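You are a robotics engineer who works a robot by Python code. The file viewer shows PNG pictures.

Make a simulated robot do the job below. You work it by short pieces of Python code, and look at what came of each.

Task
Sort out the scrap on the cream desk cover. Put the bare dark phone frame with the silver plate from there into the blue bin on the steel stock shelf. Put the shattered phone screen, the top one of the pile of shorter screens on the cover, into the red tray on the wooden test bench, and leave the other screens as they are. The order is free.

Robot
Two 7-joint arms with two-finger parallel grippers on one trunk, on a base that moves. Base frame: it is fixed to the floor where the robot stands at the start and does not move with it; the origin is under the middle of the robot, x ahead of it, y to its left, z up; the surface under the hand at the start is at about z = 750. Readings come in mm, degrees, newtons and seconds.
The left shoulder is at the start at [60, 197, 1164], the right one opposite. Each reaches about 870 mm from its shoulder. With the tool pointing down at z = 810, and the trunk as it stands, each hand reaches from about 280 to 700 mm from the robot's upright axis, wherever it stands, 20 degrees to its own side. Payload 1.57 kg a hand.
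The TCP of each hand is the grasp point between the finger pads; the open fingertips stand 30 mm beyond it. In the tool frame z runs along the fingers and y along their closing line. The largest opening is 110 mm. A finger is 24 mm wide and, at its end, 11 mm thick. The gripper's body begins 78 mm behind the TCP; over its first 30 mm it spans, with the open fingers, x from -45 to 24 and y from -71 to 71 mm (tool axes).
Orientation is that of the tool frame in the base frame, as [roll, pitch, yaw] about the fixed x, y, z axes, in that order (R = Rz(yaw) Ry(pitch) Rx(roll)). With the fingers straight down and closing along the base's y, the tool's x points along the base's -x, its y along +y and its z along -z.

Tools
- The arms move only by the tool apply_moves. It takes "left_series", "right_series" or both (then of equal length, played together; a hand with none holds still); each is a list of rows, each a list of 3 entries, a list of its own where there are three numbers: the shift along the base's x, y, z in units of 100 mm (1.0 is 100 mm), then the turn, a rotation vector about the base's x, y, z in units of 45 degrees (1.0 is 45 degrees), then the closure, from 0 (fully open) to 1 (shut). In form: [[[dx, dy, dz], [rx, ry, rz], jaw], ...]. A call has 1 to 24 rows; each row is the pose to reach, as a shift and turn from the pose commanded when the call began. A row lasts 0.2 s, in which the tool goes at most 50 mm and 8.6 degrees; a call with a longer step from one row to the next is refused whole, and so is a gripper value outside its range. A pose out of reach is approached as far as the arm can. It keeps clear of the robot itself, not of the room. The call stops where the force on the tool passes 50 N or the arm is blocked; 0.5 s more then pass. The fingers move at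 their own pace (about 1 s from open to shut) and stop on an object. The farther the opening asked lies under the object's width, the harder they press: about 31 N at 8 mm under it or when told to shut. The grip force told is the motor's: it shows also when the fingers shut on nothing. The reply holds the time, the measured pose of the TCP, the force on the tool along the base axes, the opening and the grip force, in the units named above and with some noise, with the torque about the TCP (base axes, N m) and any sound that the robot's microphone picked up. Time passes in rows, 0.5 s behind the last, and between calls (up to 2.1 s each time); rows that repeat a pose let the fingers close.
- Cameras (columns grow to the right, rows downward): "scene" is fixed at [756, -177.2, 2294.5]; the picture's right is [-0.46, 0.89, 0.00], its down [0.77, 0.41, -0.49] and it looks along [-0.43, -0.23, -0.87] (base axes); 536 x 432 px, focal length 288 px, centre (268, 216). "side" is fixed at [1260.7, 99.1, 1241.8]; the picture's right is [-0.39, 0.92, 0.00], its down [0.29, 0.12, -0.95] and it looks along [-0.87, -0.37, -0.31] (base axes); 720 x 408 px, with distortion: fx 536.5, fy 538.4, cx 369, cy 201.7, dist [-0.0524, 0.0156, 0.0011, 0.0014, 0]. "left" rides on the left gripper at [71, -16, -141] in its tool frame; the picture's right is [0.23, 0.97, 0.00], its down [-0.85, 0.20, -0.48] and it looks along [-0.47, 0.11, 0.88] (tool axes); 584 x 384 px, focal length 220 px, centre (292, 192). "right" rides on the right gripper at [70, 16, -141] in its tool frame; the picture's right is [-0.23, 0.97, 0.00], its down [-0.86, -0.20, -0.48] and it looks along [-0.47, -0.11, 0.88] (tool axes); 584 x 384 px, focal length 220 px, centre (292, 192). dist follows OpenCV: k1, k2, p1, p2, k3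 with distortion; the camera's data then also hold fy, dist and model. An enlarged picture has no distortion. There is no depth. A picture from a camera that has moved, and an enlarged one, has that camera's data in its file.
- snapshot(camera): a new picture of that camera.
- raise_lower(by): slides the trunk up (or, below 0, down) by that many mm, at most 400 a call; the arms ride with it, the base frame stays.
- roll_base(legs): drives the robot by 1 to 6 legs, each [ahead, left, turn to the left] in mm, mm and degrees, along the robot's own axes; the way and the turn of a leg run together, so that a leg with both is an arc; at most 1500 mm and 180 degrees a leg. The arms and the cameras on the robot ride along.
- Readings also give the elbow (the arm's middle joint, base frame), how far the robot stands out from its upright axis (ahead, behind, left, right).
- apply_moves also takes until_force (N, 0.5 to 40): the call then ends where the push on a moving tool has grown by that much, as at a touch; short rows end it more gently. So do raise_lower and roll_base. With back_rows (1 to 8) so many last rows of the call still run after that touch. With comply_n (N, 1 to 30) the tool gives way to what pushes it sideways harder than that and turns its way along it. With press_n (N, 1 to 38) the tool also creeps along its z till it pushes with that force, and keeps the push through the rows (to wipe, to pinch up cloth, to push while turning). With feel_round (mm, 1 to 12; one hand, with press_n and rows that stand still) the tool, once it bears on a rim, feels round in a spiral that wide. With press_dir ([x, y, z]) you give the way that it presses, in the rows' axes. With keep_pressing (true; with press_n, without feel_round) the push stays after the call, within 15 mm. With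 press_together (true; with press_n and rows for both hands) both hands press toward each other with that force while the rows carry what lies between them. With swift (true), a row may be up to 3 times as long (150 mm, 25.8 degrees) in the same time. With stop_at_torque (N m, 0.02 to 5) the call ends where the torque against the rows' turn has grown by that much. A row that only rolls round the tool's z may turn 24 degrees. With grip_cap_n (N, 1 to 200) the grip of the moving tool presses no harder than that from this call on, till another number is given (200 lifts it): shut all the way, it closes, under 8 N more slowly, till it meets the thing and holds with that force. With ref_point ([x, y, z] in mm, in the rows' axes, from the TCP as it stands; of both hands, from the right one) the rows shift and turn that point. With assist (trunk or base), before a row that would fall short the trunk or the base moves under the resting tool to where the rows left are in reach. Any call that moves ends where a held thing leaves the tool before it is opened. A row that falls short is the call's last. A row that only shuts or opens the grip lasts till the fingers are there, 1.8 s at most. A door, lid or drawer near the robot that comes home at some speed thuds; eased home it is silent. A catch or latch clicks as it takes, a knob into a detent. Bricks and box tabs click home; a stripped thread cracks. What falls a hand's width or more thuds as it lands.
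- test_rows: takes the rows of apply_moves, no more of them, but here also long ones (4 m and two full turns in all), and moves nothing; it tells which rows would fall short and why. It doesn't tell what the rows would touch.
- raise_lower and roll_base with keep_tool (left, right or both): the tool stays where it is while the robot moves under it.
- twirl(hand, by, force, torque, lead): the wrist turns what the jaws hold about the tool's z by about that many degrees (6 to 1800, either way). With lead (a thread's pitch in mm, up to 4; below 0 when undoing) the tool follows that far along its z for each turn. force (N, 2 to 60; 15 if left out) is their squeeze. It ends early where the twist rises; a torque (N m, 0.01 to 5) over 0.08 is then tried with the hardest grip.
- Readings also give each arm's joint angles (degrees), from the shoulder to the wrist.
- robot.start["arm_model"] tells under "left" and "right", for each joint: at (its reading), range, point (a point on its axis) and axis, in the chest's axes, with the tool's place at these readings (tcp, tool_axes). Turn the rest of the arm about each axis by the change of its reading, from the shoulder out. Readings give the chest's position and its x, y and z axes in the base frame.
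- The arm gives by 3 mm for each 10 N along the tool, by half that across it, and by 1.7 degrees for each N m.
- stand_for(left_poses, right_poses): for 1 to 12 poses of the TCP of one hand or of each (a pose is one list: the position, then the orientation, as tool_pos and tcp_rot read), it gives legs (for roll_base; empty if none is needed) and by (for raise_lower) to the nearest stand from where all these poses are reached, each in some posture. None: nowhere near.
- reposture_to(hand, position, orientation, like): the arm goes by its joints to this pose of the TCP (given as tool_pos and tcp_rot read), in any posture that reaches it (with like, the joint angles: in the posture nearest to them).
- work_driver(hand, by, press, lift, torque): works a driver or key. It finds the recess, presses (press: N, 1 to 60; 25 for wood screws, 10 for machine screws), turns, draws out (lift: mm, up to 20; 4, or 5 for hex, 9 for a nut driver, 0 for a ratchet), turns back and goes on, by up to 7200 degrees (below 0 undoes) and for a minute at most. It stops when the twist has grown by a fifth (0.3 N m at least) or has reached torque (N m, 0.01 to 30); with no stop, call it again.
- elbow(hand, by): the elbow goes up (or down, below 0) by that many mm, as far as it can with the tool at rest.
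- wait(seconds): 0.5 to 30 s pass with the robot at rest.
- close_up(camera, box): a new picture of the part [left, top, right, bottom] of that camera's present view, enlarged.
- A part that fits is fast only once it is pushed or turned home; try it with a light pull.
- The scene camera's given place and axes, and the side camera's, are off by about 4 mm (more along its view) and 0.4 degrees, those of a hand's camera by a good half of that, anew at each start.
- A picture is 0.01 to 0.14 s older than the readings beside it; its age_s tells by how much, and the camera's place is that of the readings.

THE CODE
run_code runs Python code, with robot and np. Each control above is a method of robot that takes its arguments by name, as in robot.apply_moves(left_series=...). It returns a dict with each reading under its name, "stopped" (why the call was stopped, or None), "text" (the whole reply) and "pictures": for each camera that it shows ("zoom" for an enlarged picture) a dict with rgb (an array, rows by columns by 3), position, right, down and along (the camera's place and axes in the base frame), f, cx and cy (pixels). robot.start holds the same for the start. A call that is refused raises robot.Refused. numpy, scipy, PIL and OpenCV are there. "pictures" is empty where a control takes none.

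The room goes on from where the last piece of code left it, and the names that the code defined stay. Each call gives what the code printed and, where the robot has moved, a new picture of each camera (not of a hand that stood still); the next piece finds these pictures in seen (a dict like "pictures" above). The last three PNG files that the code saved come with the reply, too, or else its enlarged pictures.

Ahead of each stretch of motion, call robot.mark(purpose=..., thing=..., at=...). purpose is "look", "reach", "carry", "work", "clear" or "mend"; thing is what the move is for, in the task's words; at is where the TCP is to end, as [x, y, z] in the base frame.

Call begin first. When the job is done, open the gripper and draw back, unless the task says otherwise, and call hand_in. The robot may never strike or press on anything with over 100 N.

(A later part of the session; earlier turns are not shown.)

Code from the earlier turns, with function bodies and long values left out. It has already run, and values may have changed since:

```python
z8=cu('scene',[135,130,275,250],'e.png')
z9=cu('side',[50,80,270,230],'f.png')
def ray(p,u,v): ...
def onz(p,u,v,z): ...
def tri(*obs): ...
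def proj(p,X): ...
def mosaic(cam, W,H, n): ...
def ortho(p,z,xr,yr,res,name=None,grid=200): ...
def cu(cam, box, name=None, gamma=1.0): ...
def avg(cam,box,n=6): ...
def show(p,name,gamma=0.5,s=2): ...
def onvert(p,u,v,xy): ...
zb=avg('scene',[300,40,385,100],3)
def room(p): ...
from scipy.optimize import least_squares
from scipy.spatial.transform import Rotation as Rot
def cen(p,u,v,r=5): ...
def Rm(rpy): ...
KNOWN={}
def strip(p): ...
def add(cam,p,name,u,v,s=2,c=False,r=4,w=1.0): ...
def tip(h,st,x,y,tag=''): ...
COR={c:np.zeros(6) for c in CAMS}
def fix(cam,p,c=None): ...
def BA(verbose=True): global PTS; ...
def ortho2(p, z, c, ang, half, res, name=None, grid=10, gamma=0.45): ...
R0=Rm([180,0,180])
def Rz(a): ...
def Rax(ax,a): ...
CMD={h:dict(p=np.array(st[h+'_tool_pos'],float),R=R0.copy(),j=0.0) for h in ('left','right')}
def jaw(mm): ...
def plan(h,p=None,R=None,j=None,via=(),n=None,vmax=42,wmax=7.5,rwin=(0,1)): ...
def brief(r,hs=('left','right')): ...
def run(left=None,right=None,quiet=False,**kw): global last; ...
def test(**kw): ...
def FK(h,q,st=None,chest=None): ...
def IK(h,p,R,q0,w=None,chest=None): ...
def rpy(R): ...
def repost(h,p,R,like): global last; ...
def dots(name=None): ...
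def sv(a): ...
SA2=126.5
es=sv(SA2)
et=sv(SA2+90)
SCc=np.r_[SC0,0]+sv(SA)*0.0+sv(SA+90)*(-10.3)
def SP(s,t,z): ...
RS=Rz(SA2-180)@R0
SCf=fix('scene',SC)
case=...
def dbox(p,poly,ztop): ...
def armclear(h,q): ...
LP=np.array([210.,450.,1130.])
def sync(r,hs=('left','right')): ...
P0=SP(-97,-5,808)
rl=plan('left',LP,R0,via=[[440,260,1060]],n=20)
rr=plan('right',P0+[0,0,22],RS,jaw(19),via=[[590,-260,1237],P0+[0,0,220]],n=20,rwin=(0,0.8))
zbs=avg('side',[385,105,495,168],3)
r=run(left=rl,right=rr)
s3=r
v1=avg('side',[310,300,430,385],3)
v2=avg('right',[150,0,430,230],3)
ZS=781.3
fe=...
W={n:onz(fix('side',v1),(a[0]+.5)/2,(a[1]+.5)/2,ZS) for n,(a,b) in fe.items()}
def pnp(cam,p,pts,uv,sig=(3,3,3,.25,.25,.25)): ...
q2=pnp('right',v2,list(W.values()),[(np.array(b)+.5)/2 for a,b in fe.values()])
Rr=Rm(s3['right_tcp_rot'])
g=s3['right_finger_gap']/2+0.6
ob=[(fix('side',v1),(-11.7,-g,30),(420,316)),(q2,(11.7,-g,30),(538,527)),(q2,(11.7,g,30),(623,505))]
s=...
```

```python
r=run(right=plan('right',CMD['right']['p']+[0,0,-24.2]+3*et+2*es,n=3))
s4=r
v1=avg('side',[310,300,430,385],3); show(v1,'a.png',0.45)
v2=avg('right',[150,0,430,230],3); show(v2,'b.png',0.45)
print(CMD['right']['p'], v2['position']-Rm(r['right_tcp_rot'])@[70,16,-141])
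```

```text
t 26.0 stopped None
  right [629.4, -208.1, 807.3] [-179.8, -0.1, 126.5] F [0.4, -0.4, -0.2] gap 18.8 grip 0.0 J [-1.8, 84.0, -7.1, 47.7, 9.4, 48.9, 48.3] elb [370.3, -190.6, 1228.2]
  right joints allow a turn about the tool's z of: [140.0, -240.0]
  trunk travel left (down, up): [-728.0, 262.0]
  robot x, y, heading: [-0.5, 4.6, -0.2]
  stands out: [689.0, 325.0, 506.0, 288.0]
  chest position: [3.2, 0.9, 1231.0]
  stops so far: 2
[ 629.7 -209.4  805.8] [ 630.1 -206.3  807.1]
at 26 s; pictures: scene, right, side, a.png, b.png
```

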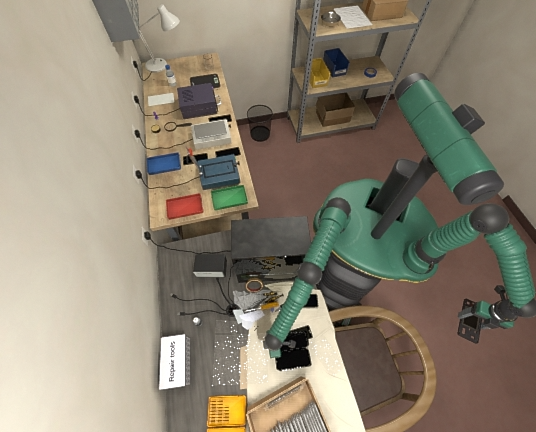

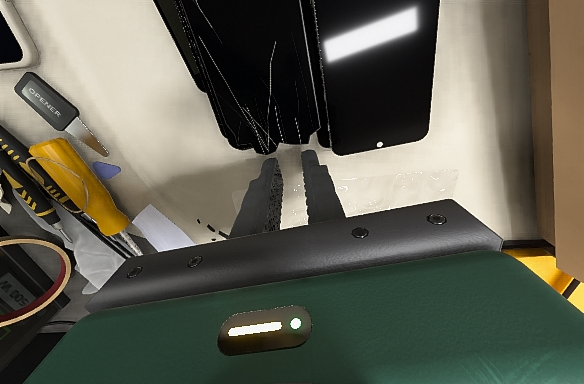

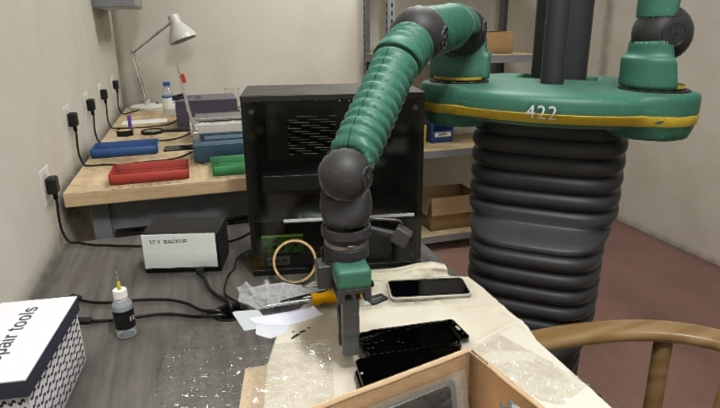

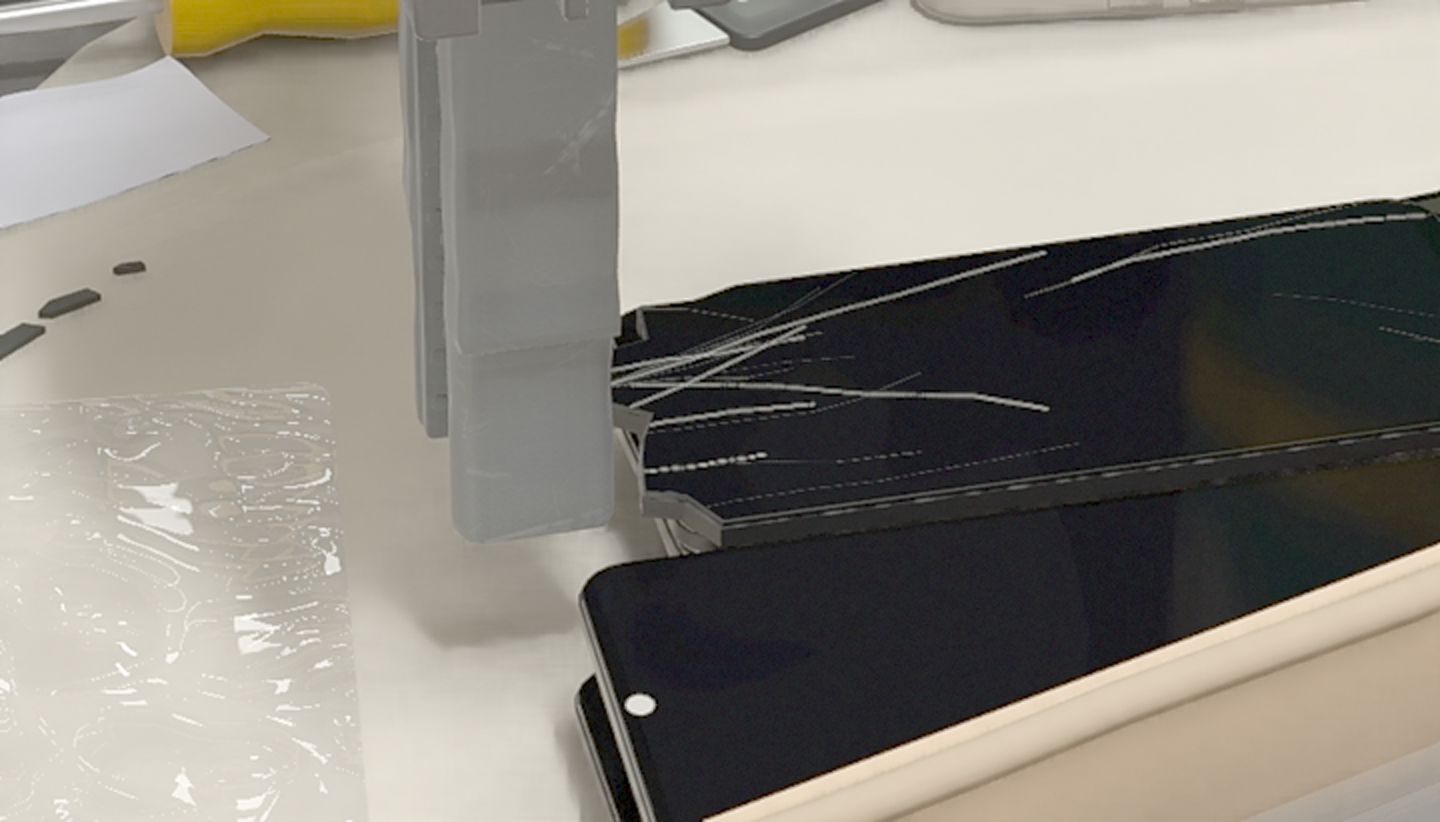

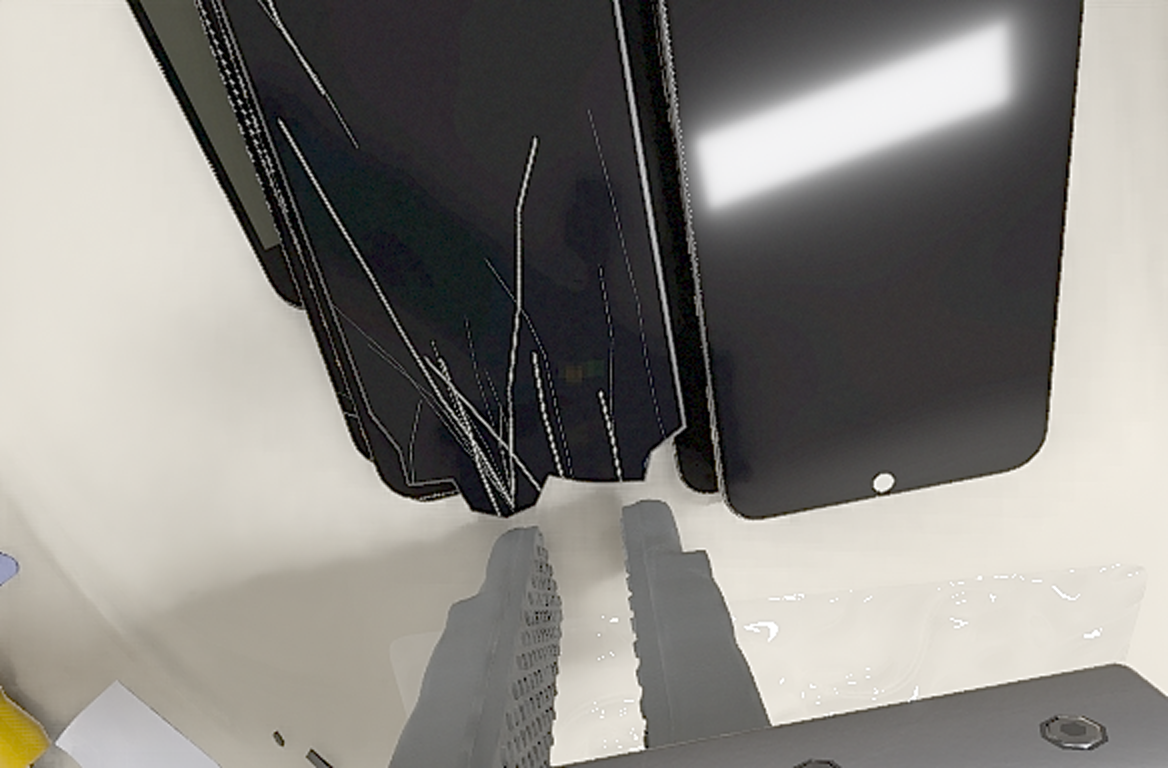

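```python
uv={'c1':(536,139),'c2':(279,119),'c3':(535,353),'c4':(602,393),'hole':(883,482),'c5':(357,148)}
q2=pnp('right',v2,[W[n] for n in uv],[(np.array(b)+.5)/2 for b in uv.values()])
Rr=Rm(s4['right_tcp_rot'])
ob=[(fix('side',v1),(-11.7,-g,30),(429,438)),(q2,(11.7,-g,30),(538,527)),(q2,(11.7,g,30),(623,505))]
s=least_squares(lambda p:np.concatenate([proj(c,p+Rr@np.array(k))-(np.array(u)+.5)/2 for c,k,u in ob]),s4['right_tool_pos']); print(s.x,s.fun, s4['right_tool_pos'])
print('s,t',(s.x-SCc)@es,(s.x-SCc)@et)
c=onz(q2,685/2,428/2,ZS); print(onvert(fix('side',v1),722/2,520/2,c),onvert(fix('side',v1),722/2,545/2,c))
```

```text
pnp [0.06, -0.19, 1.42, -0.07, 0.1, 0.07] [-0.7 -0.8  1.1  0.5 -0.6  0.7  0.2  0.2  0.1  0.2 -0.1 -0.6]
[ 631.  -206.6  808.5] [ 0.  -0.1  0.6 -0.9 -0.5  0.9] [629.4, -208.1, 807.3]
s,t -93.55692687162637 -4.759802734101463
[ 636.5 -168.7  781.7] [ 636.5 -168.7  777.3]
at 26 s; pictures: none, as the robot has not moved
```

```python
Pe=CMD['right']['p']+49.5*es
robot.mark(purpose='work',thing='shattered phone screen',at=Pe.tolist())
r=run(right=plan('right',CMD['right']['p']+19*es,n=5))
v3=avg('side',[350,312,475,385],3); show(v3,'a.png',0.4)
v4=avg('right',[150,0,430,230],3); show(v4,'b.png',0.45)
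```

```text
t 27.4 stopped None
  right [616.8, -192.2, 808.0] [-179.7, -0.1, 126.6] F [0.2, -1.1, -0.2] gap 18.8 grip 0.0 J [-3.7, 81.1, -6.9, 54.1, 9.6, 45.4, 49.3] elb [372.8, -181.6, 1247.9]
  right joints allow a turn about the tool's z of: [140.0, -250.0]
  trunk travel left (down, up): [-728.0, 262.0]
  robot x, y, heading: [-0.5, 4.6, -0.2]
  stands out: [677.0, 325.0, 506.0, 288.0]
  chest position: [3.2, 1.0, 1231.0]
  stops so far: 2
at 27 s; pictures: scene, right, side, a.png, b.png
```

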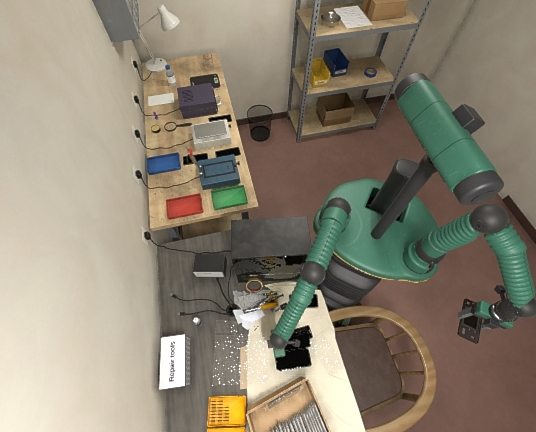

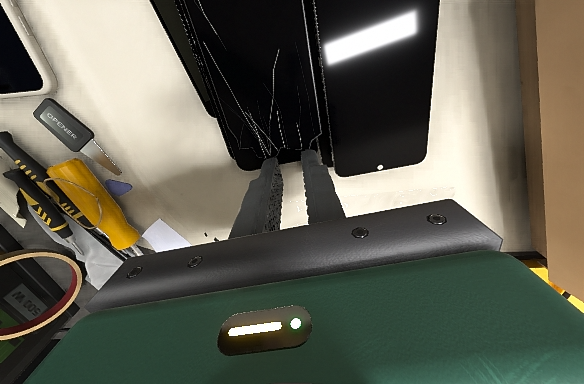

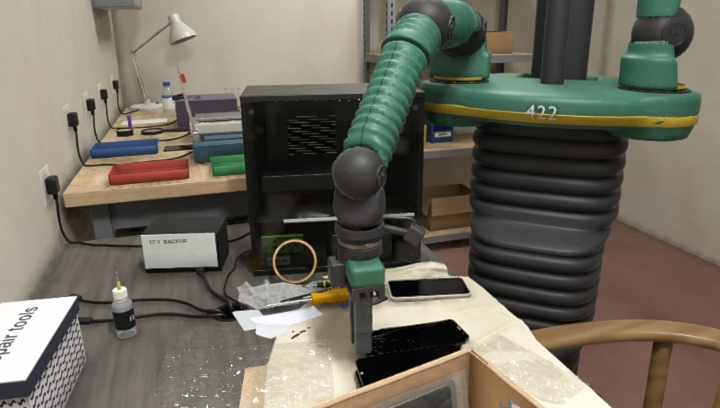

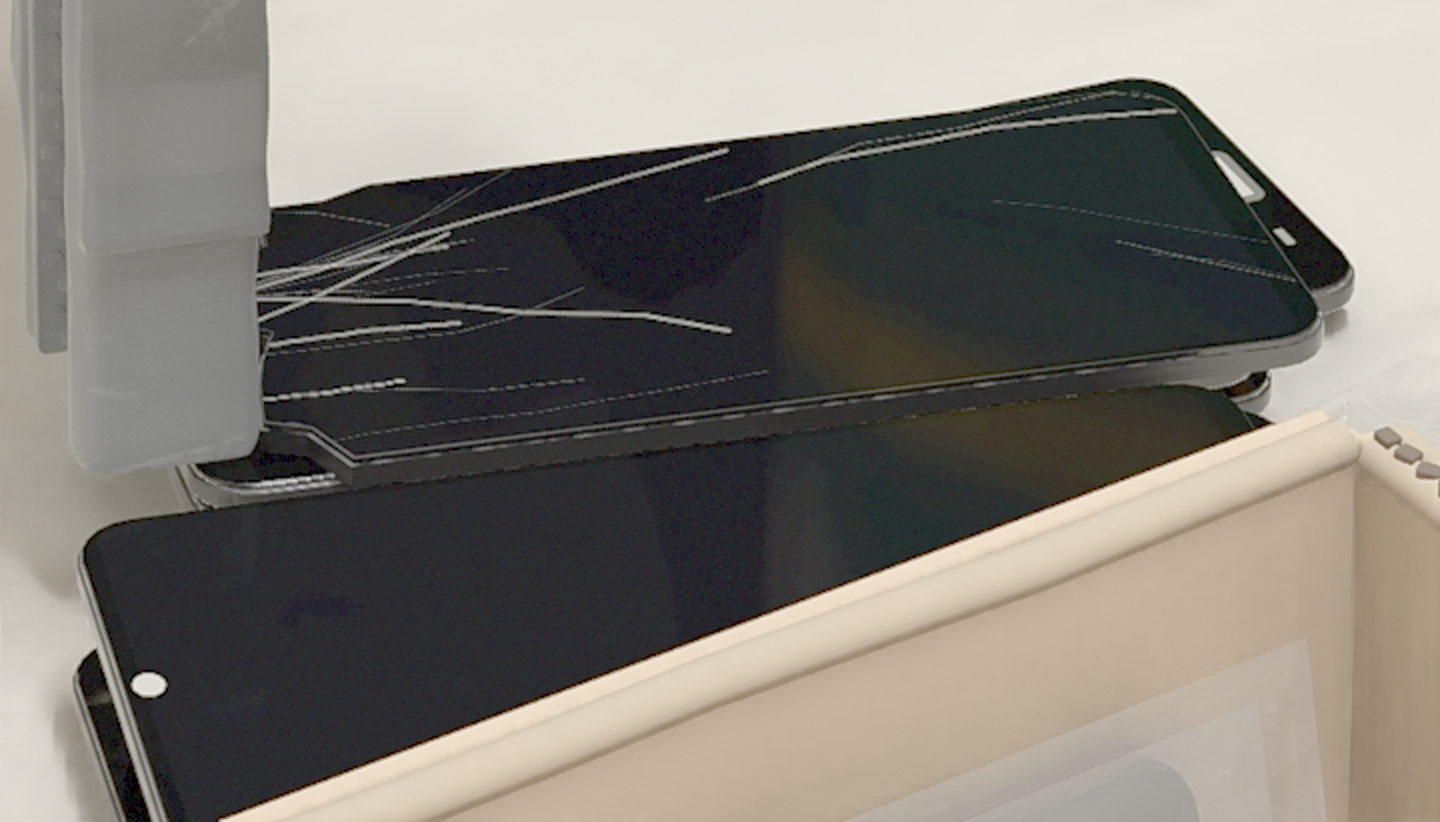

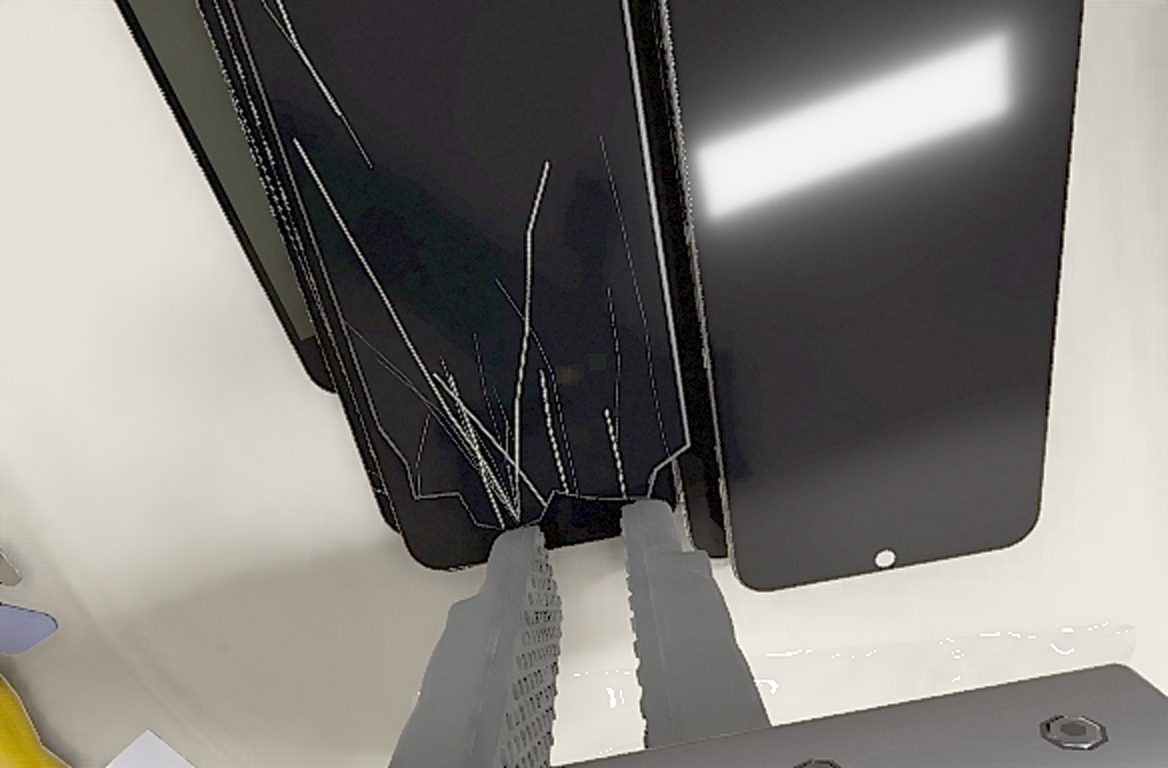

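```python
r=run(right=plan('right',Pe+[0,0,-0.3]+0.8*et,n=6))
v3=avg('side',[365,305,495,385],3); show(v3,'a.png',0.4)
v5=avg('scene',[270,315,324,374],5)
ortho2(fix('scene',v5),781,SCc+30*es,SA2,(110,80),0.2,'b.png',gamma=0.4)
ortho2(fix('side',v3),781,SCc+30*es,SA2,(110,80),0.2,'c.png',gamma=0.4);
```

```text
t 28.9 stopped None
  right [597.4, -169.4, 806.3] [-179.8, 0.0, 126.6] F [-0.3, -1.1, 0.0] gap 18.8 grip 0.1 J [-6.6, 77.6, -6.7, 62.4, 10.0, 40.6, 50.9] elb [368.5, -165.4, 1263.0]
  right joints allow a turn about the tool's z of: [140.0, -260.0]
  trunk travel left (down, up): [-728.0, 262.0]
  robot x, y, heading: [-0.5, 4.6, -0.2]
  stands out: [658.0, 325.0, 506.0, 288.0]
  chest position: [3.0, 1.2, 1231.0]
  stops so far: 2
at 29 s; pictures: scene, right, side, a.png, b.png, c.png
```

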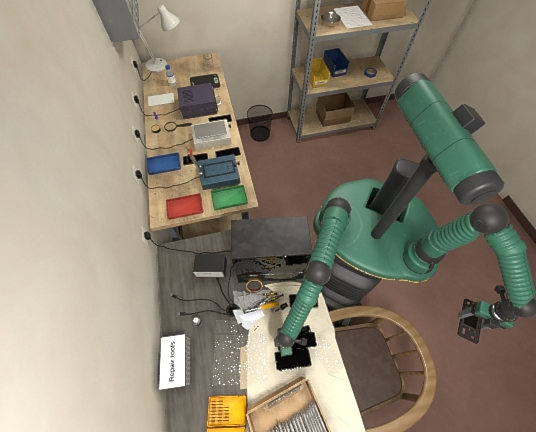

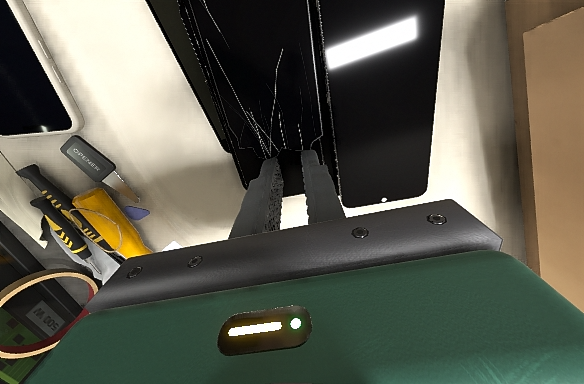

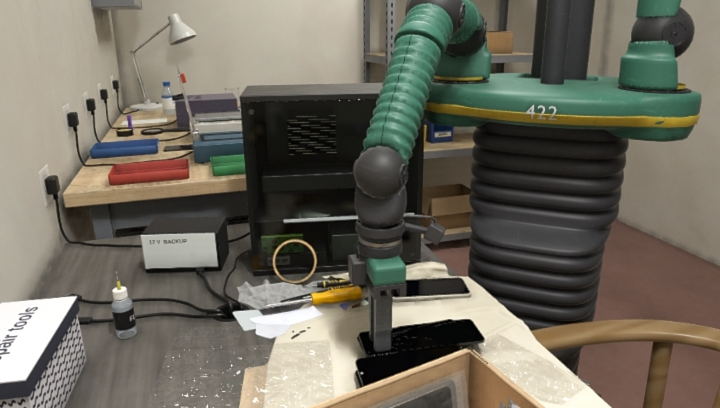

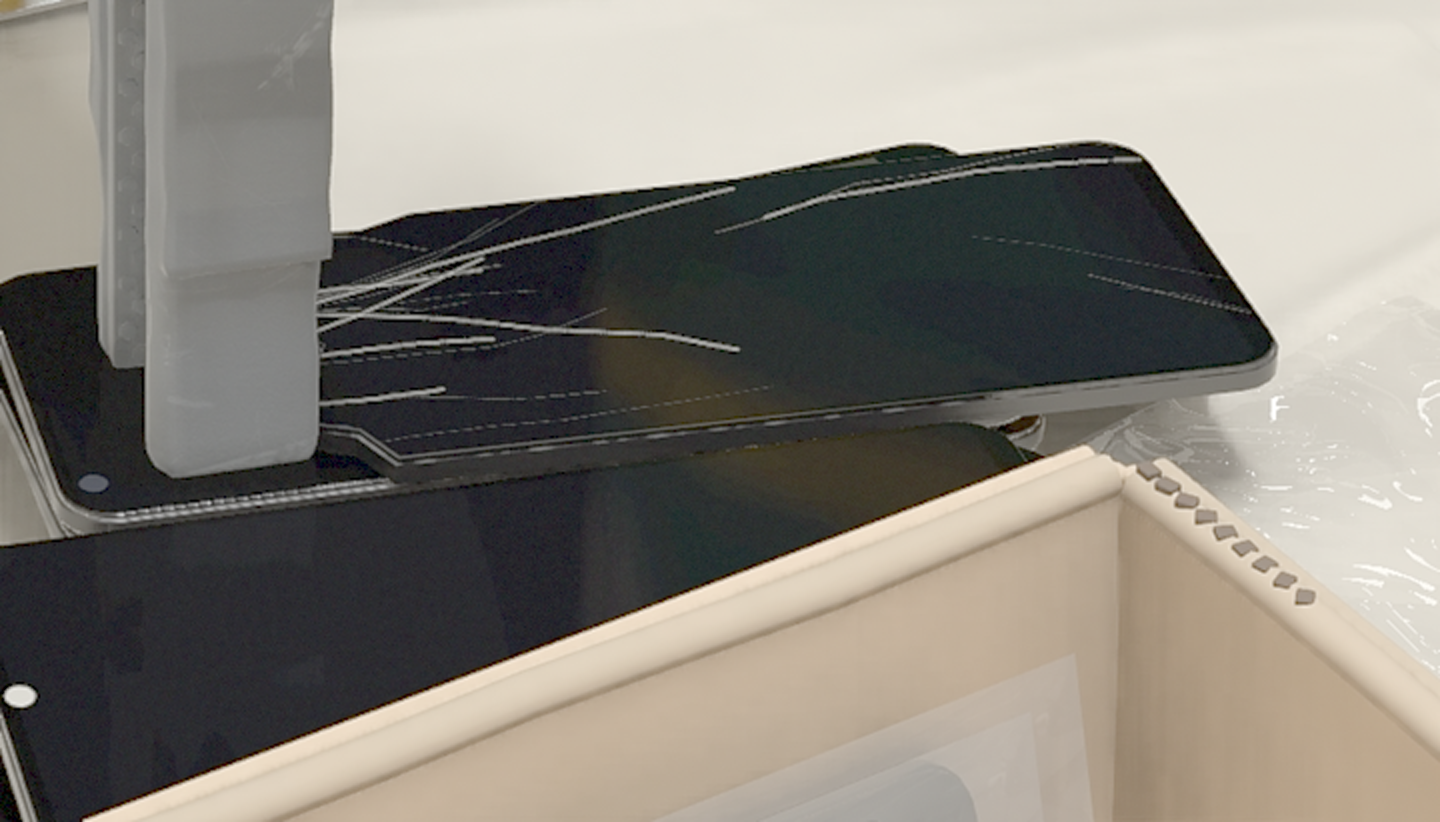

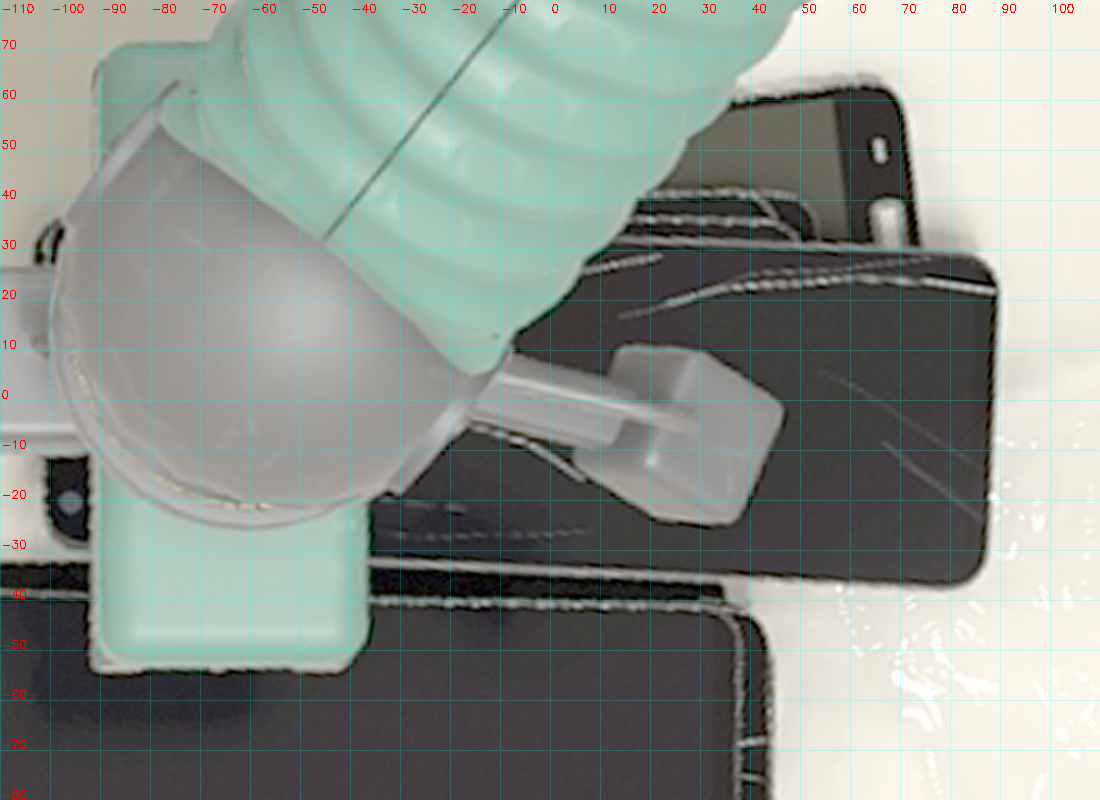

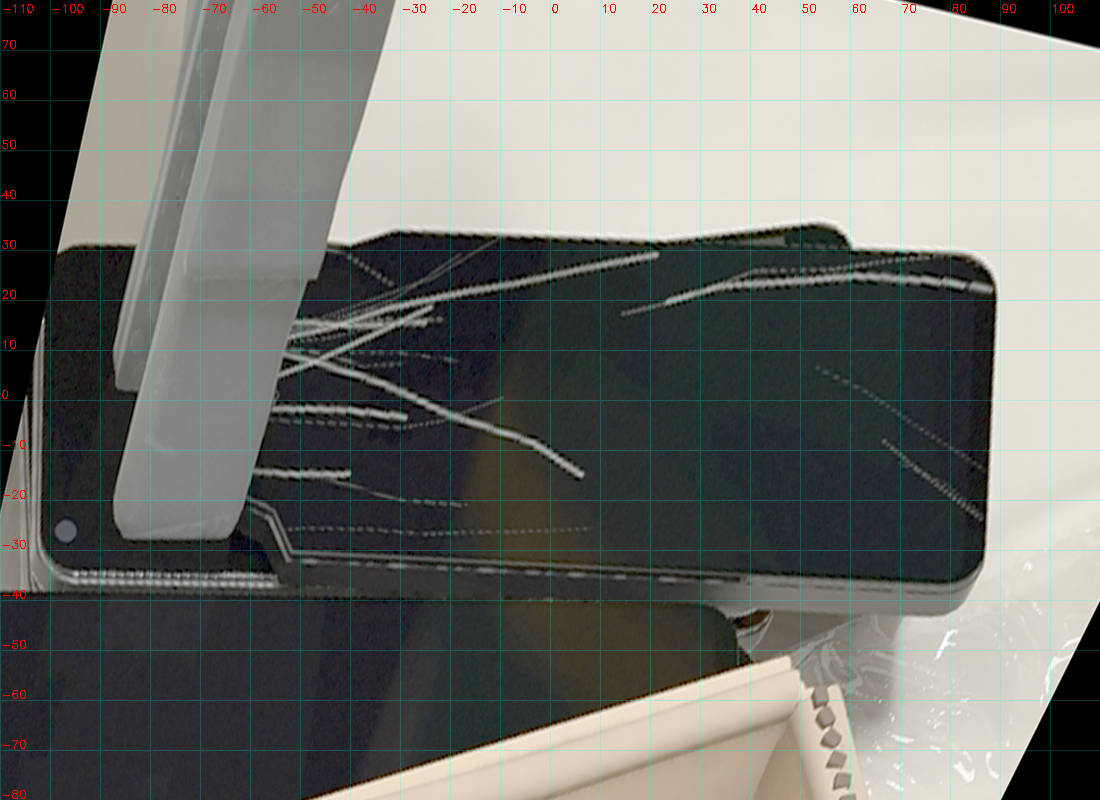

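```python
OFF=np.array([1.3,2.8,2.7])
GS=SP(99,-3.2,801); RS2=Rz(124.1-180)@R0
robot.mark(purpose='reach',thing='shattered phone screen',at=GS.tolist())
c=CMD['right']['p']; j0=CMD['right']['j']
rr=plan('right',GS-OFF,RS2,jaw(86),via=[c-5*es+[0,0,20],c+[0,0,36],GS-OFF+[0,0,45],GS-OFF+[0,0,26]],n=13,rwin=(0.2,0.8))
for i,x in enumerate(rr):
    x[2]=j0 if x[0][2]<0.15 and i<5 else jaw(86)
    d=100*np.array(x[0]); print(round(d@es,1),round(d[2],1),round(x[2],2))
print(test(right=rr))
r=run(right=rr)
v3=avg('side',[385,295,515,385],3); show(v3,'a.png',0.4)
v4=avg('right',[140,30,440,250],3); show(v4,'b.png',0.45)
```

```text
-0.8 3.3 0.83
-2.7 13.2 0.83
-1.4 29.5 0.22
19.6 34.5 0.22
41.4 36.1 0.22
63.2 36.8 0.22
85.1 37.0 0.22
107.0 36.5 0.22
128.8 34.7 0.22
143.0 23.1 0.22
143.0 6.3 0.22
143.0 -3.8 0.22
143.0 -7.2 0.22
every row is in reach
t 32.0 stopped None
  right [511.9, -54.5, 800.9] [-179.7, 0.0, 123.9] F [-0.3, -0.1, 0.4] gap 85.4 grip 0.1 J [-22.3, 70.2, -6.7, 83.6, 13.9, 27.1, 63.7] elb [343.2, -86.6, 1302.8]
  right joints allow a turn about the tool's z of: [30.0, -290.0]
  trunk travel left (down, up): [-728.0, 262.0]
  robot x, y, heading: [-0.5, 4.6, -0.2]
  stands out: [573.0, 325.0, 507.0, 288.0]
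  chest position: [2.7, 1.5, 1232.1]
  stops so far: 2
at 32 s; pictures: scene, right, side, a.png, b.png
```

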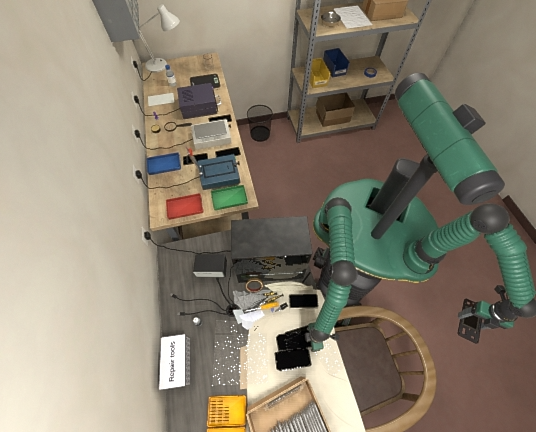

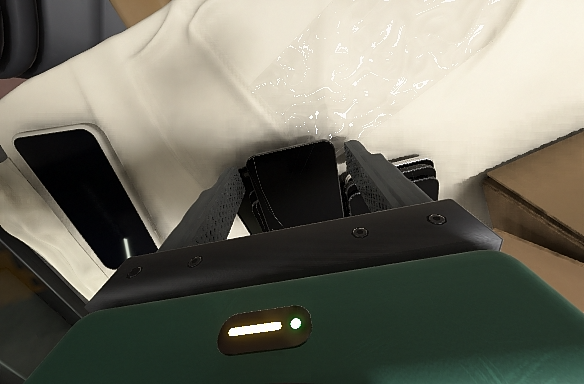

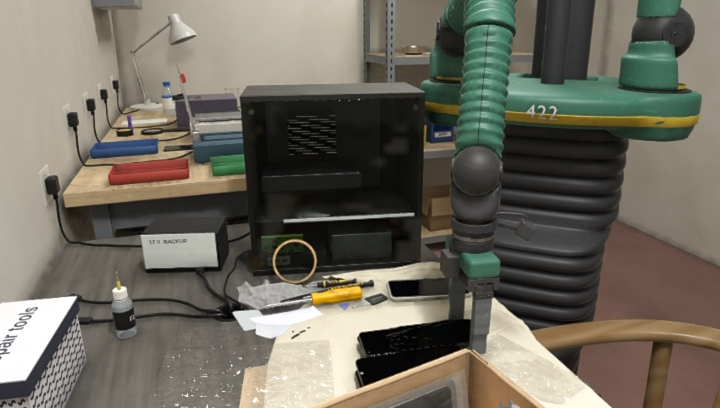

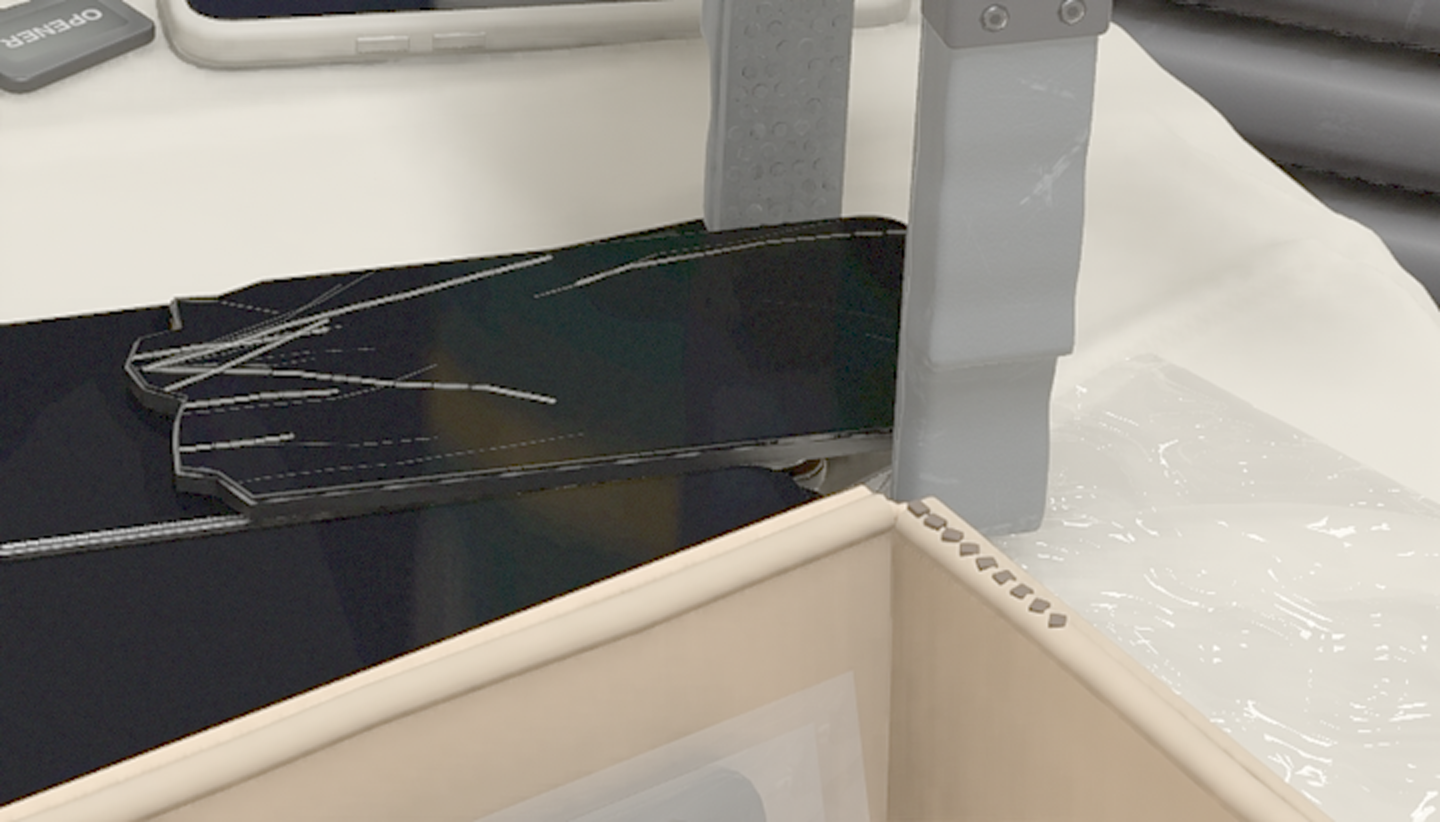

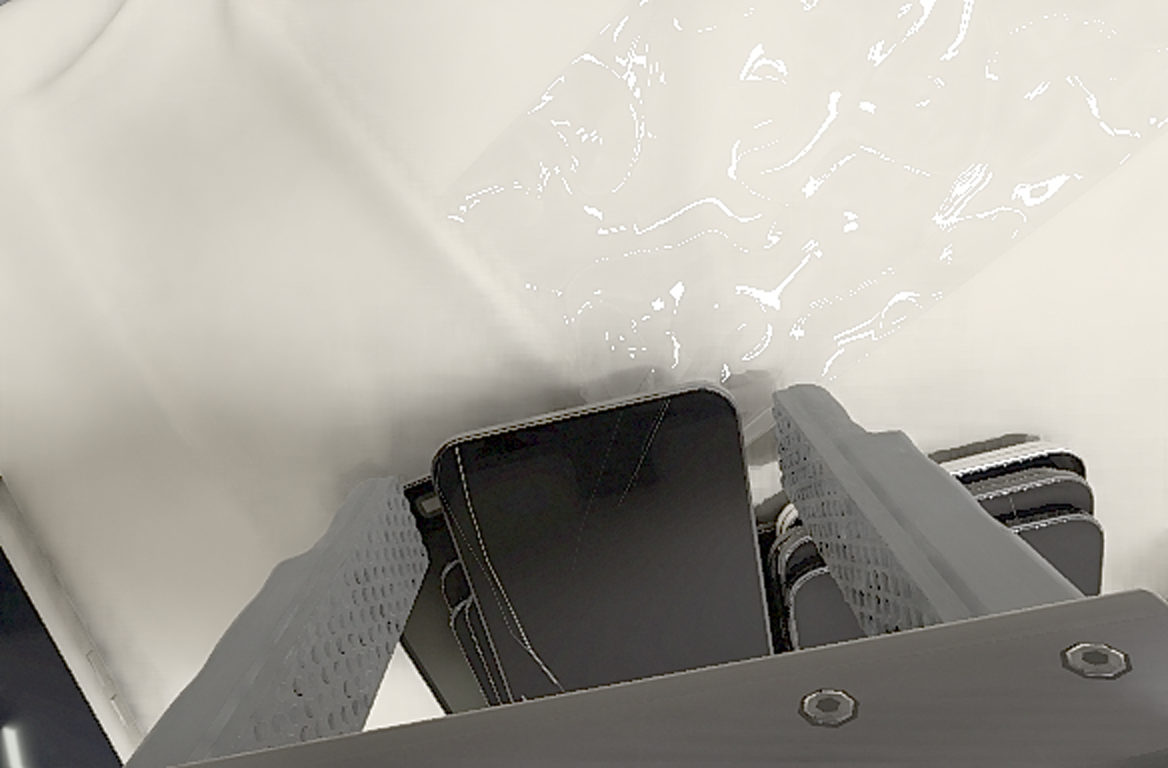

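```python
j0=CMD['right']['j']
r=run(right=[[[0,0,-0.025],[0,0,0],jaw(74)],[[0,0,-0.025],[0,0,0],1.0]])
e0=avg('right',[220,110,380,230],2); show(e0,'b.png',0.45)
RP=np.array([430.,-130.,1200.])
robot.mark(purpose='carry',thing='shattered phone screen',at=RP.tolist())
r=run(right=plan('right',CMD['right']['p']+[0,0,22],n=5))
v3=avg('side',[350,285,510,385],3); show(v3,'a.png',0.4)
e1=avg('right',[220,110,380,230],2); show(e1,'c.png',0.45)
```

```text
t 33.8 stopped None
  right [513.7, -54.2, 797.9] [-179.7, 0.1, 123.9] F [-0.6, -0.4, 0.5] gap 66.6 grip 30.9 J [-22.4, 70.6, -6.8, 83.3, 13.9, 27.0, 63.8] elb [341.2, -84.9, 1299.5]
  right joints allow a turn about the tool's z of: [30.0, -290.0]
  trunk travel left (down, up): [-728.0, 262.0]
  robot x, y, heading: [-0.5, 4.6, -0.2]
  stands out: [573.0, 325.0, 507.0, 288.0]
  chest position: [2.5, 1.5, 1232.1]
  stops so far: 2
t 35.2 stopped None
  right [511.3, -54.4, 820.6] [-179.8, 0.1, 123.9] F [-0.4, -1.2, -0.4] gap 66.6 grip 31.4 J [-22.6, 66.9, -7.1, 86.1, 13.8, 27.9, 63.7] elb [337.3, -87.2, 1321.8]
  right joints allow a turn about the tool's z of: [30.0, -290.0]
  trunk travel left (down, up): [-728.0, 262.0]
  robot x, y, heading: [-0.5, 4.6, -0.2]
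  stands out: [572.0, 325.0, 507.0, 288.0]
  chest position: [2.7, 1.3, 1232.1]
  stops so far: 2
at 35 s; pictures: scene, right, side, b.png, a.png, c.png
```

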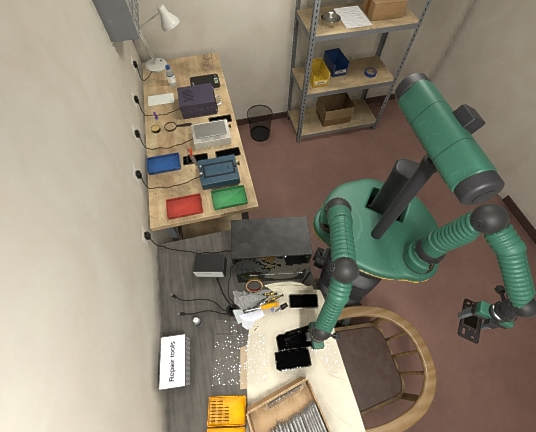

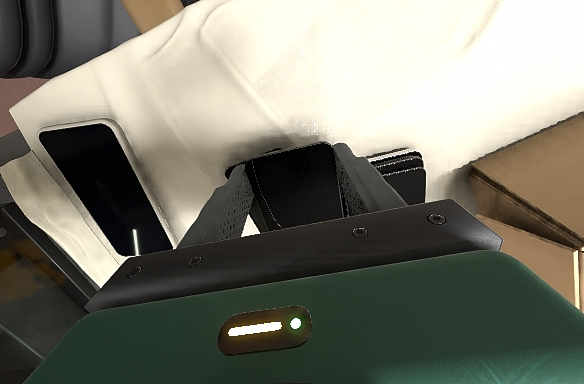

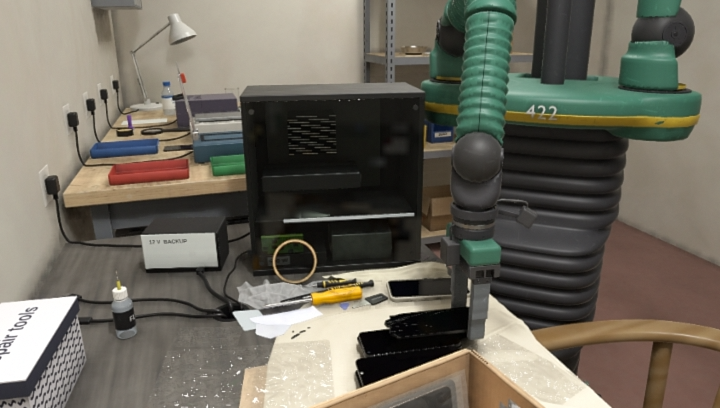

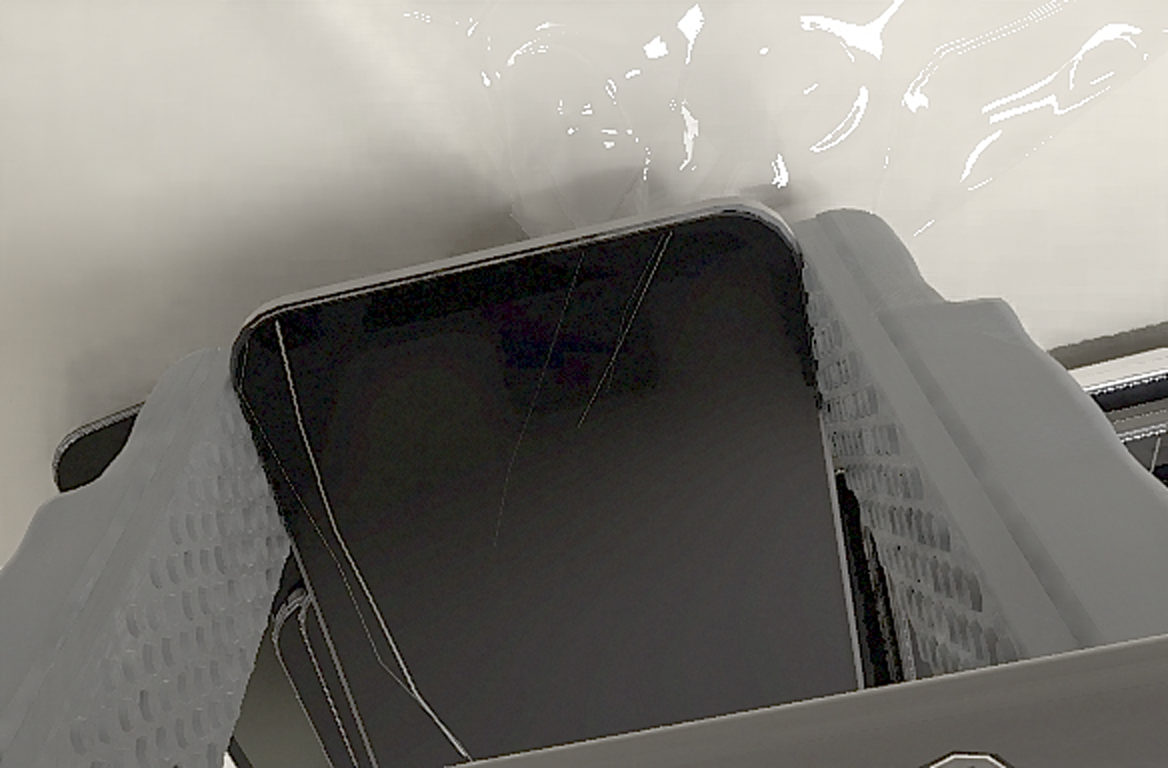

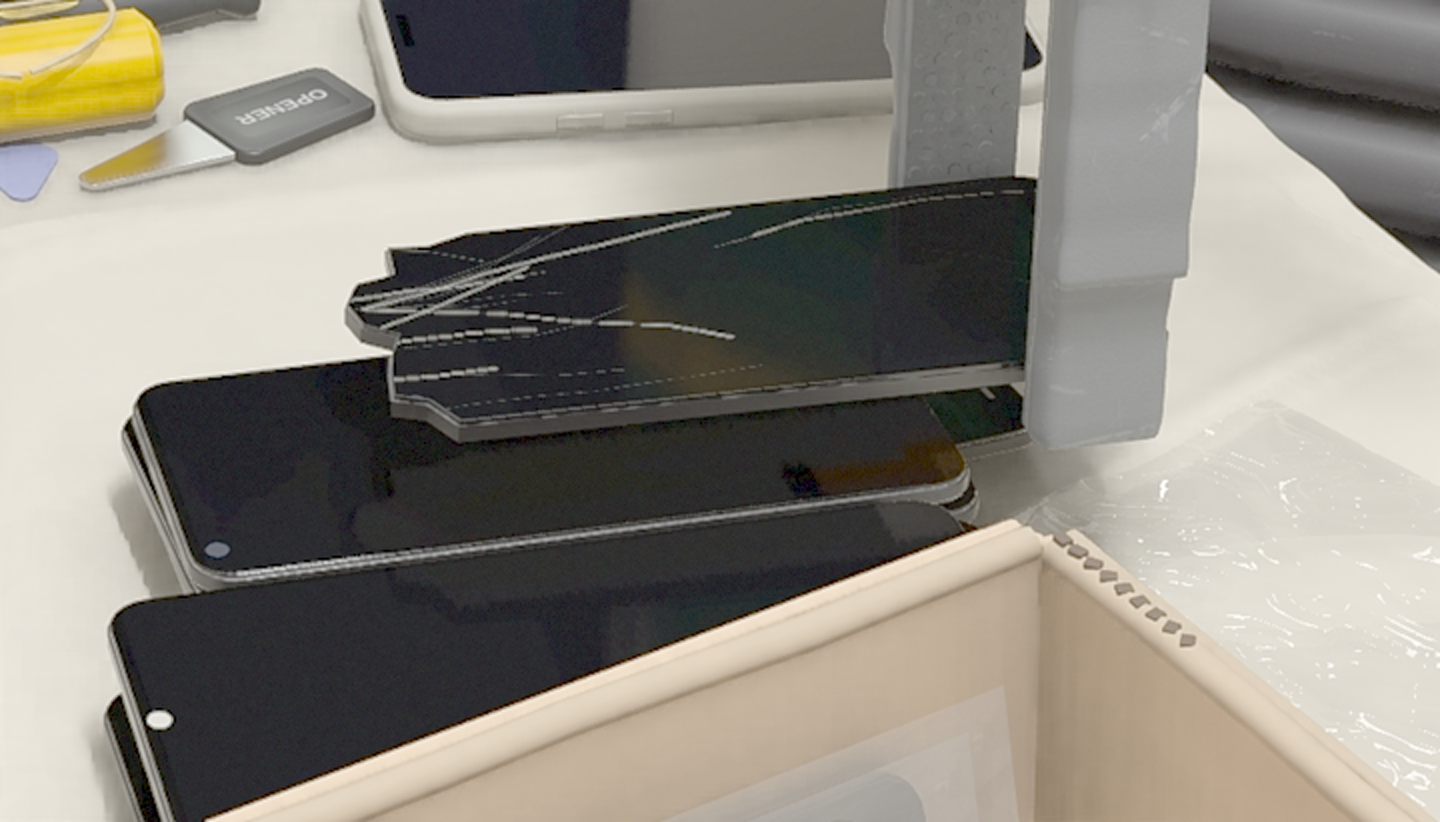

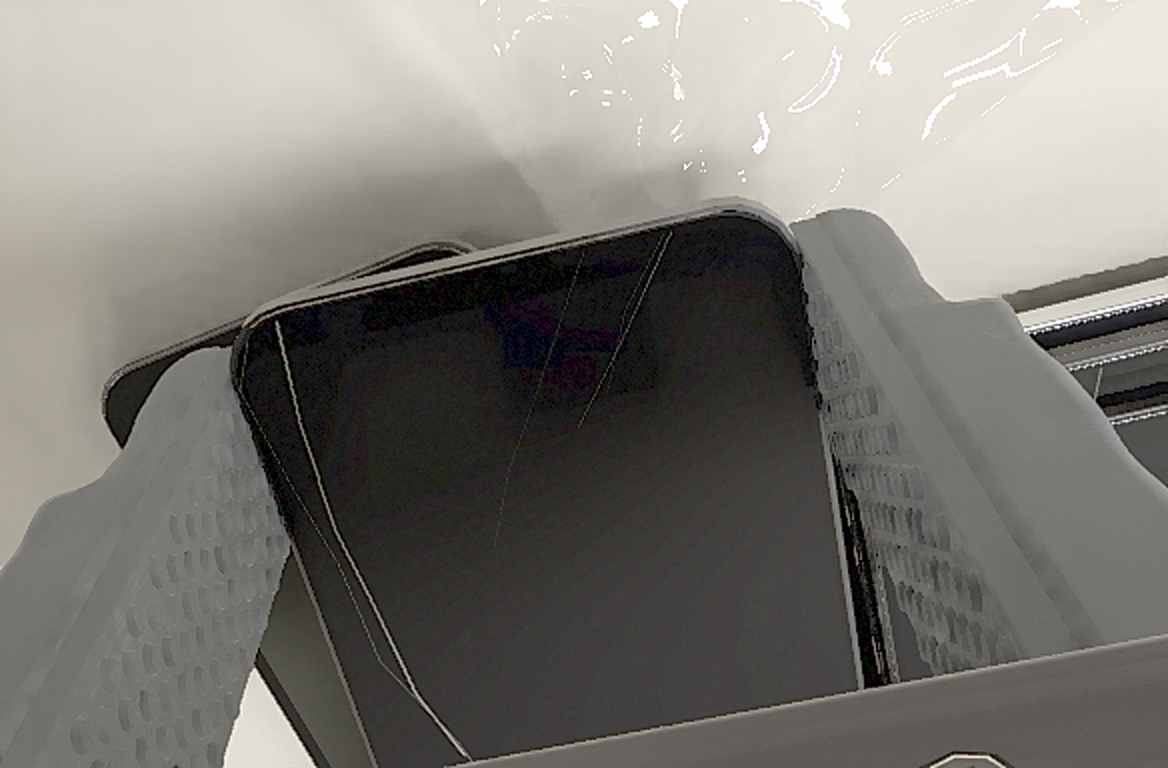

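```python
k1=avg('left',[0,0,330,200],2); show(k1,'a.png',0.55)
k2=avg('scene',[215,170,445,360],2); show(k2,'b.png',0.7)
k3=avg('right',[0,0,260,170],2); show(k3,'c.png',0.55)
z8f=fix('scene',z8); z9f=fix('side',z9); zbf=fix('scene',zb); zbsf=fix('side',zbs)
print([room(PTS[n]) for n in ('r1','r2','r3','r4')])
print('bench corner',tri((z8f,71,352),(z9f,95,315)))
for n,a,b in (('lab1',(448,453),(650,365)),('lab2',(580,427),(859,349)),('lab3',(441,484),(649,421)),('lab4',(574,458),(857,404)),('knot',(568,547),(876,507))):
    X,e=tri((zbf,a[0]/2,a[1]/2),(zbsf,b[0]/2,b[1]/2)); print(n,X,room(X),e)
print(room(onz(SCf,1190,572,0)),room(onz(SCf,1497,517,0)))
print('desk',[room(onz(SCf,*q,752)) for q in [(630,978),(925,918),(1270,1160),(1460,1725)]])
```

```text
[array([-422.6, -987.5,  886.4]), array([-422.2, -790.8,  885.5]), array([-549.5, -991.5,  885.1]), array([-541.9, -793.3,  886. ])]
bench corner (array([  417.1, -1090.7,   853.6]), array([1.6, 1.6]))
lab1 [-1668.2  -750.3   657.6] [-1751.3   528.2   657.6] [0.9 0.9]
lab2 [-1742.9  -676.7   656.7] [-1759.4   632.7   656.7] [1.3 1.3]
lab3 [-1669.5  -750.4   632.4] [-1752.2   529.    632.4] [1.1 1.1]
lab4 [-1744.1  -676.2   631.9] [-1759.9   633.9   631.9] [0.7 0.7]
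knot [-1698.   -654.2   596.2] [-1710.7   620.3   596.2] [1.1 1.1]
[-1581.9   184.4     0. ] [-1586.5  1064.6     0. ]
desk [array([ -340.6, -1094.4,   752. ]), array([-339.7, -660.4,  752. ]), array([ 124.4, -269.4,  752. ]), array([ 758.6, -258.9,  752. ])]
at 35 s; pictures: a.png, b.png, c.png
```

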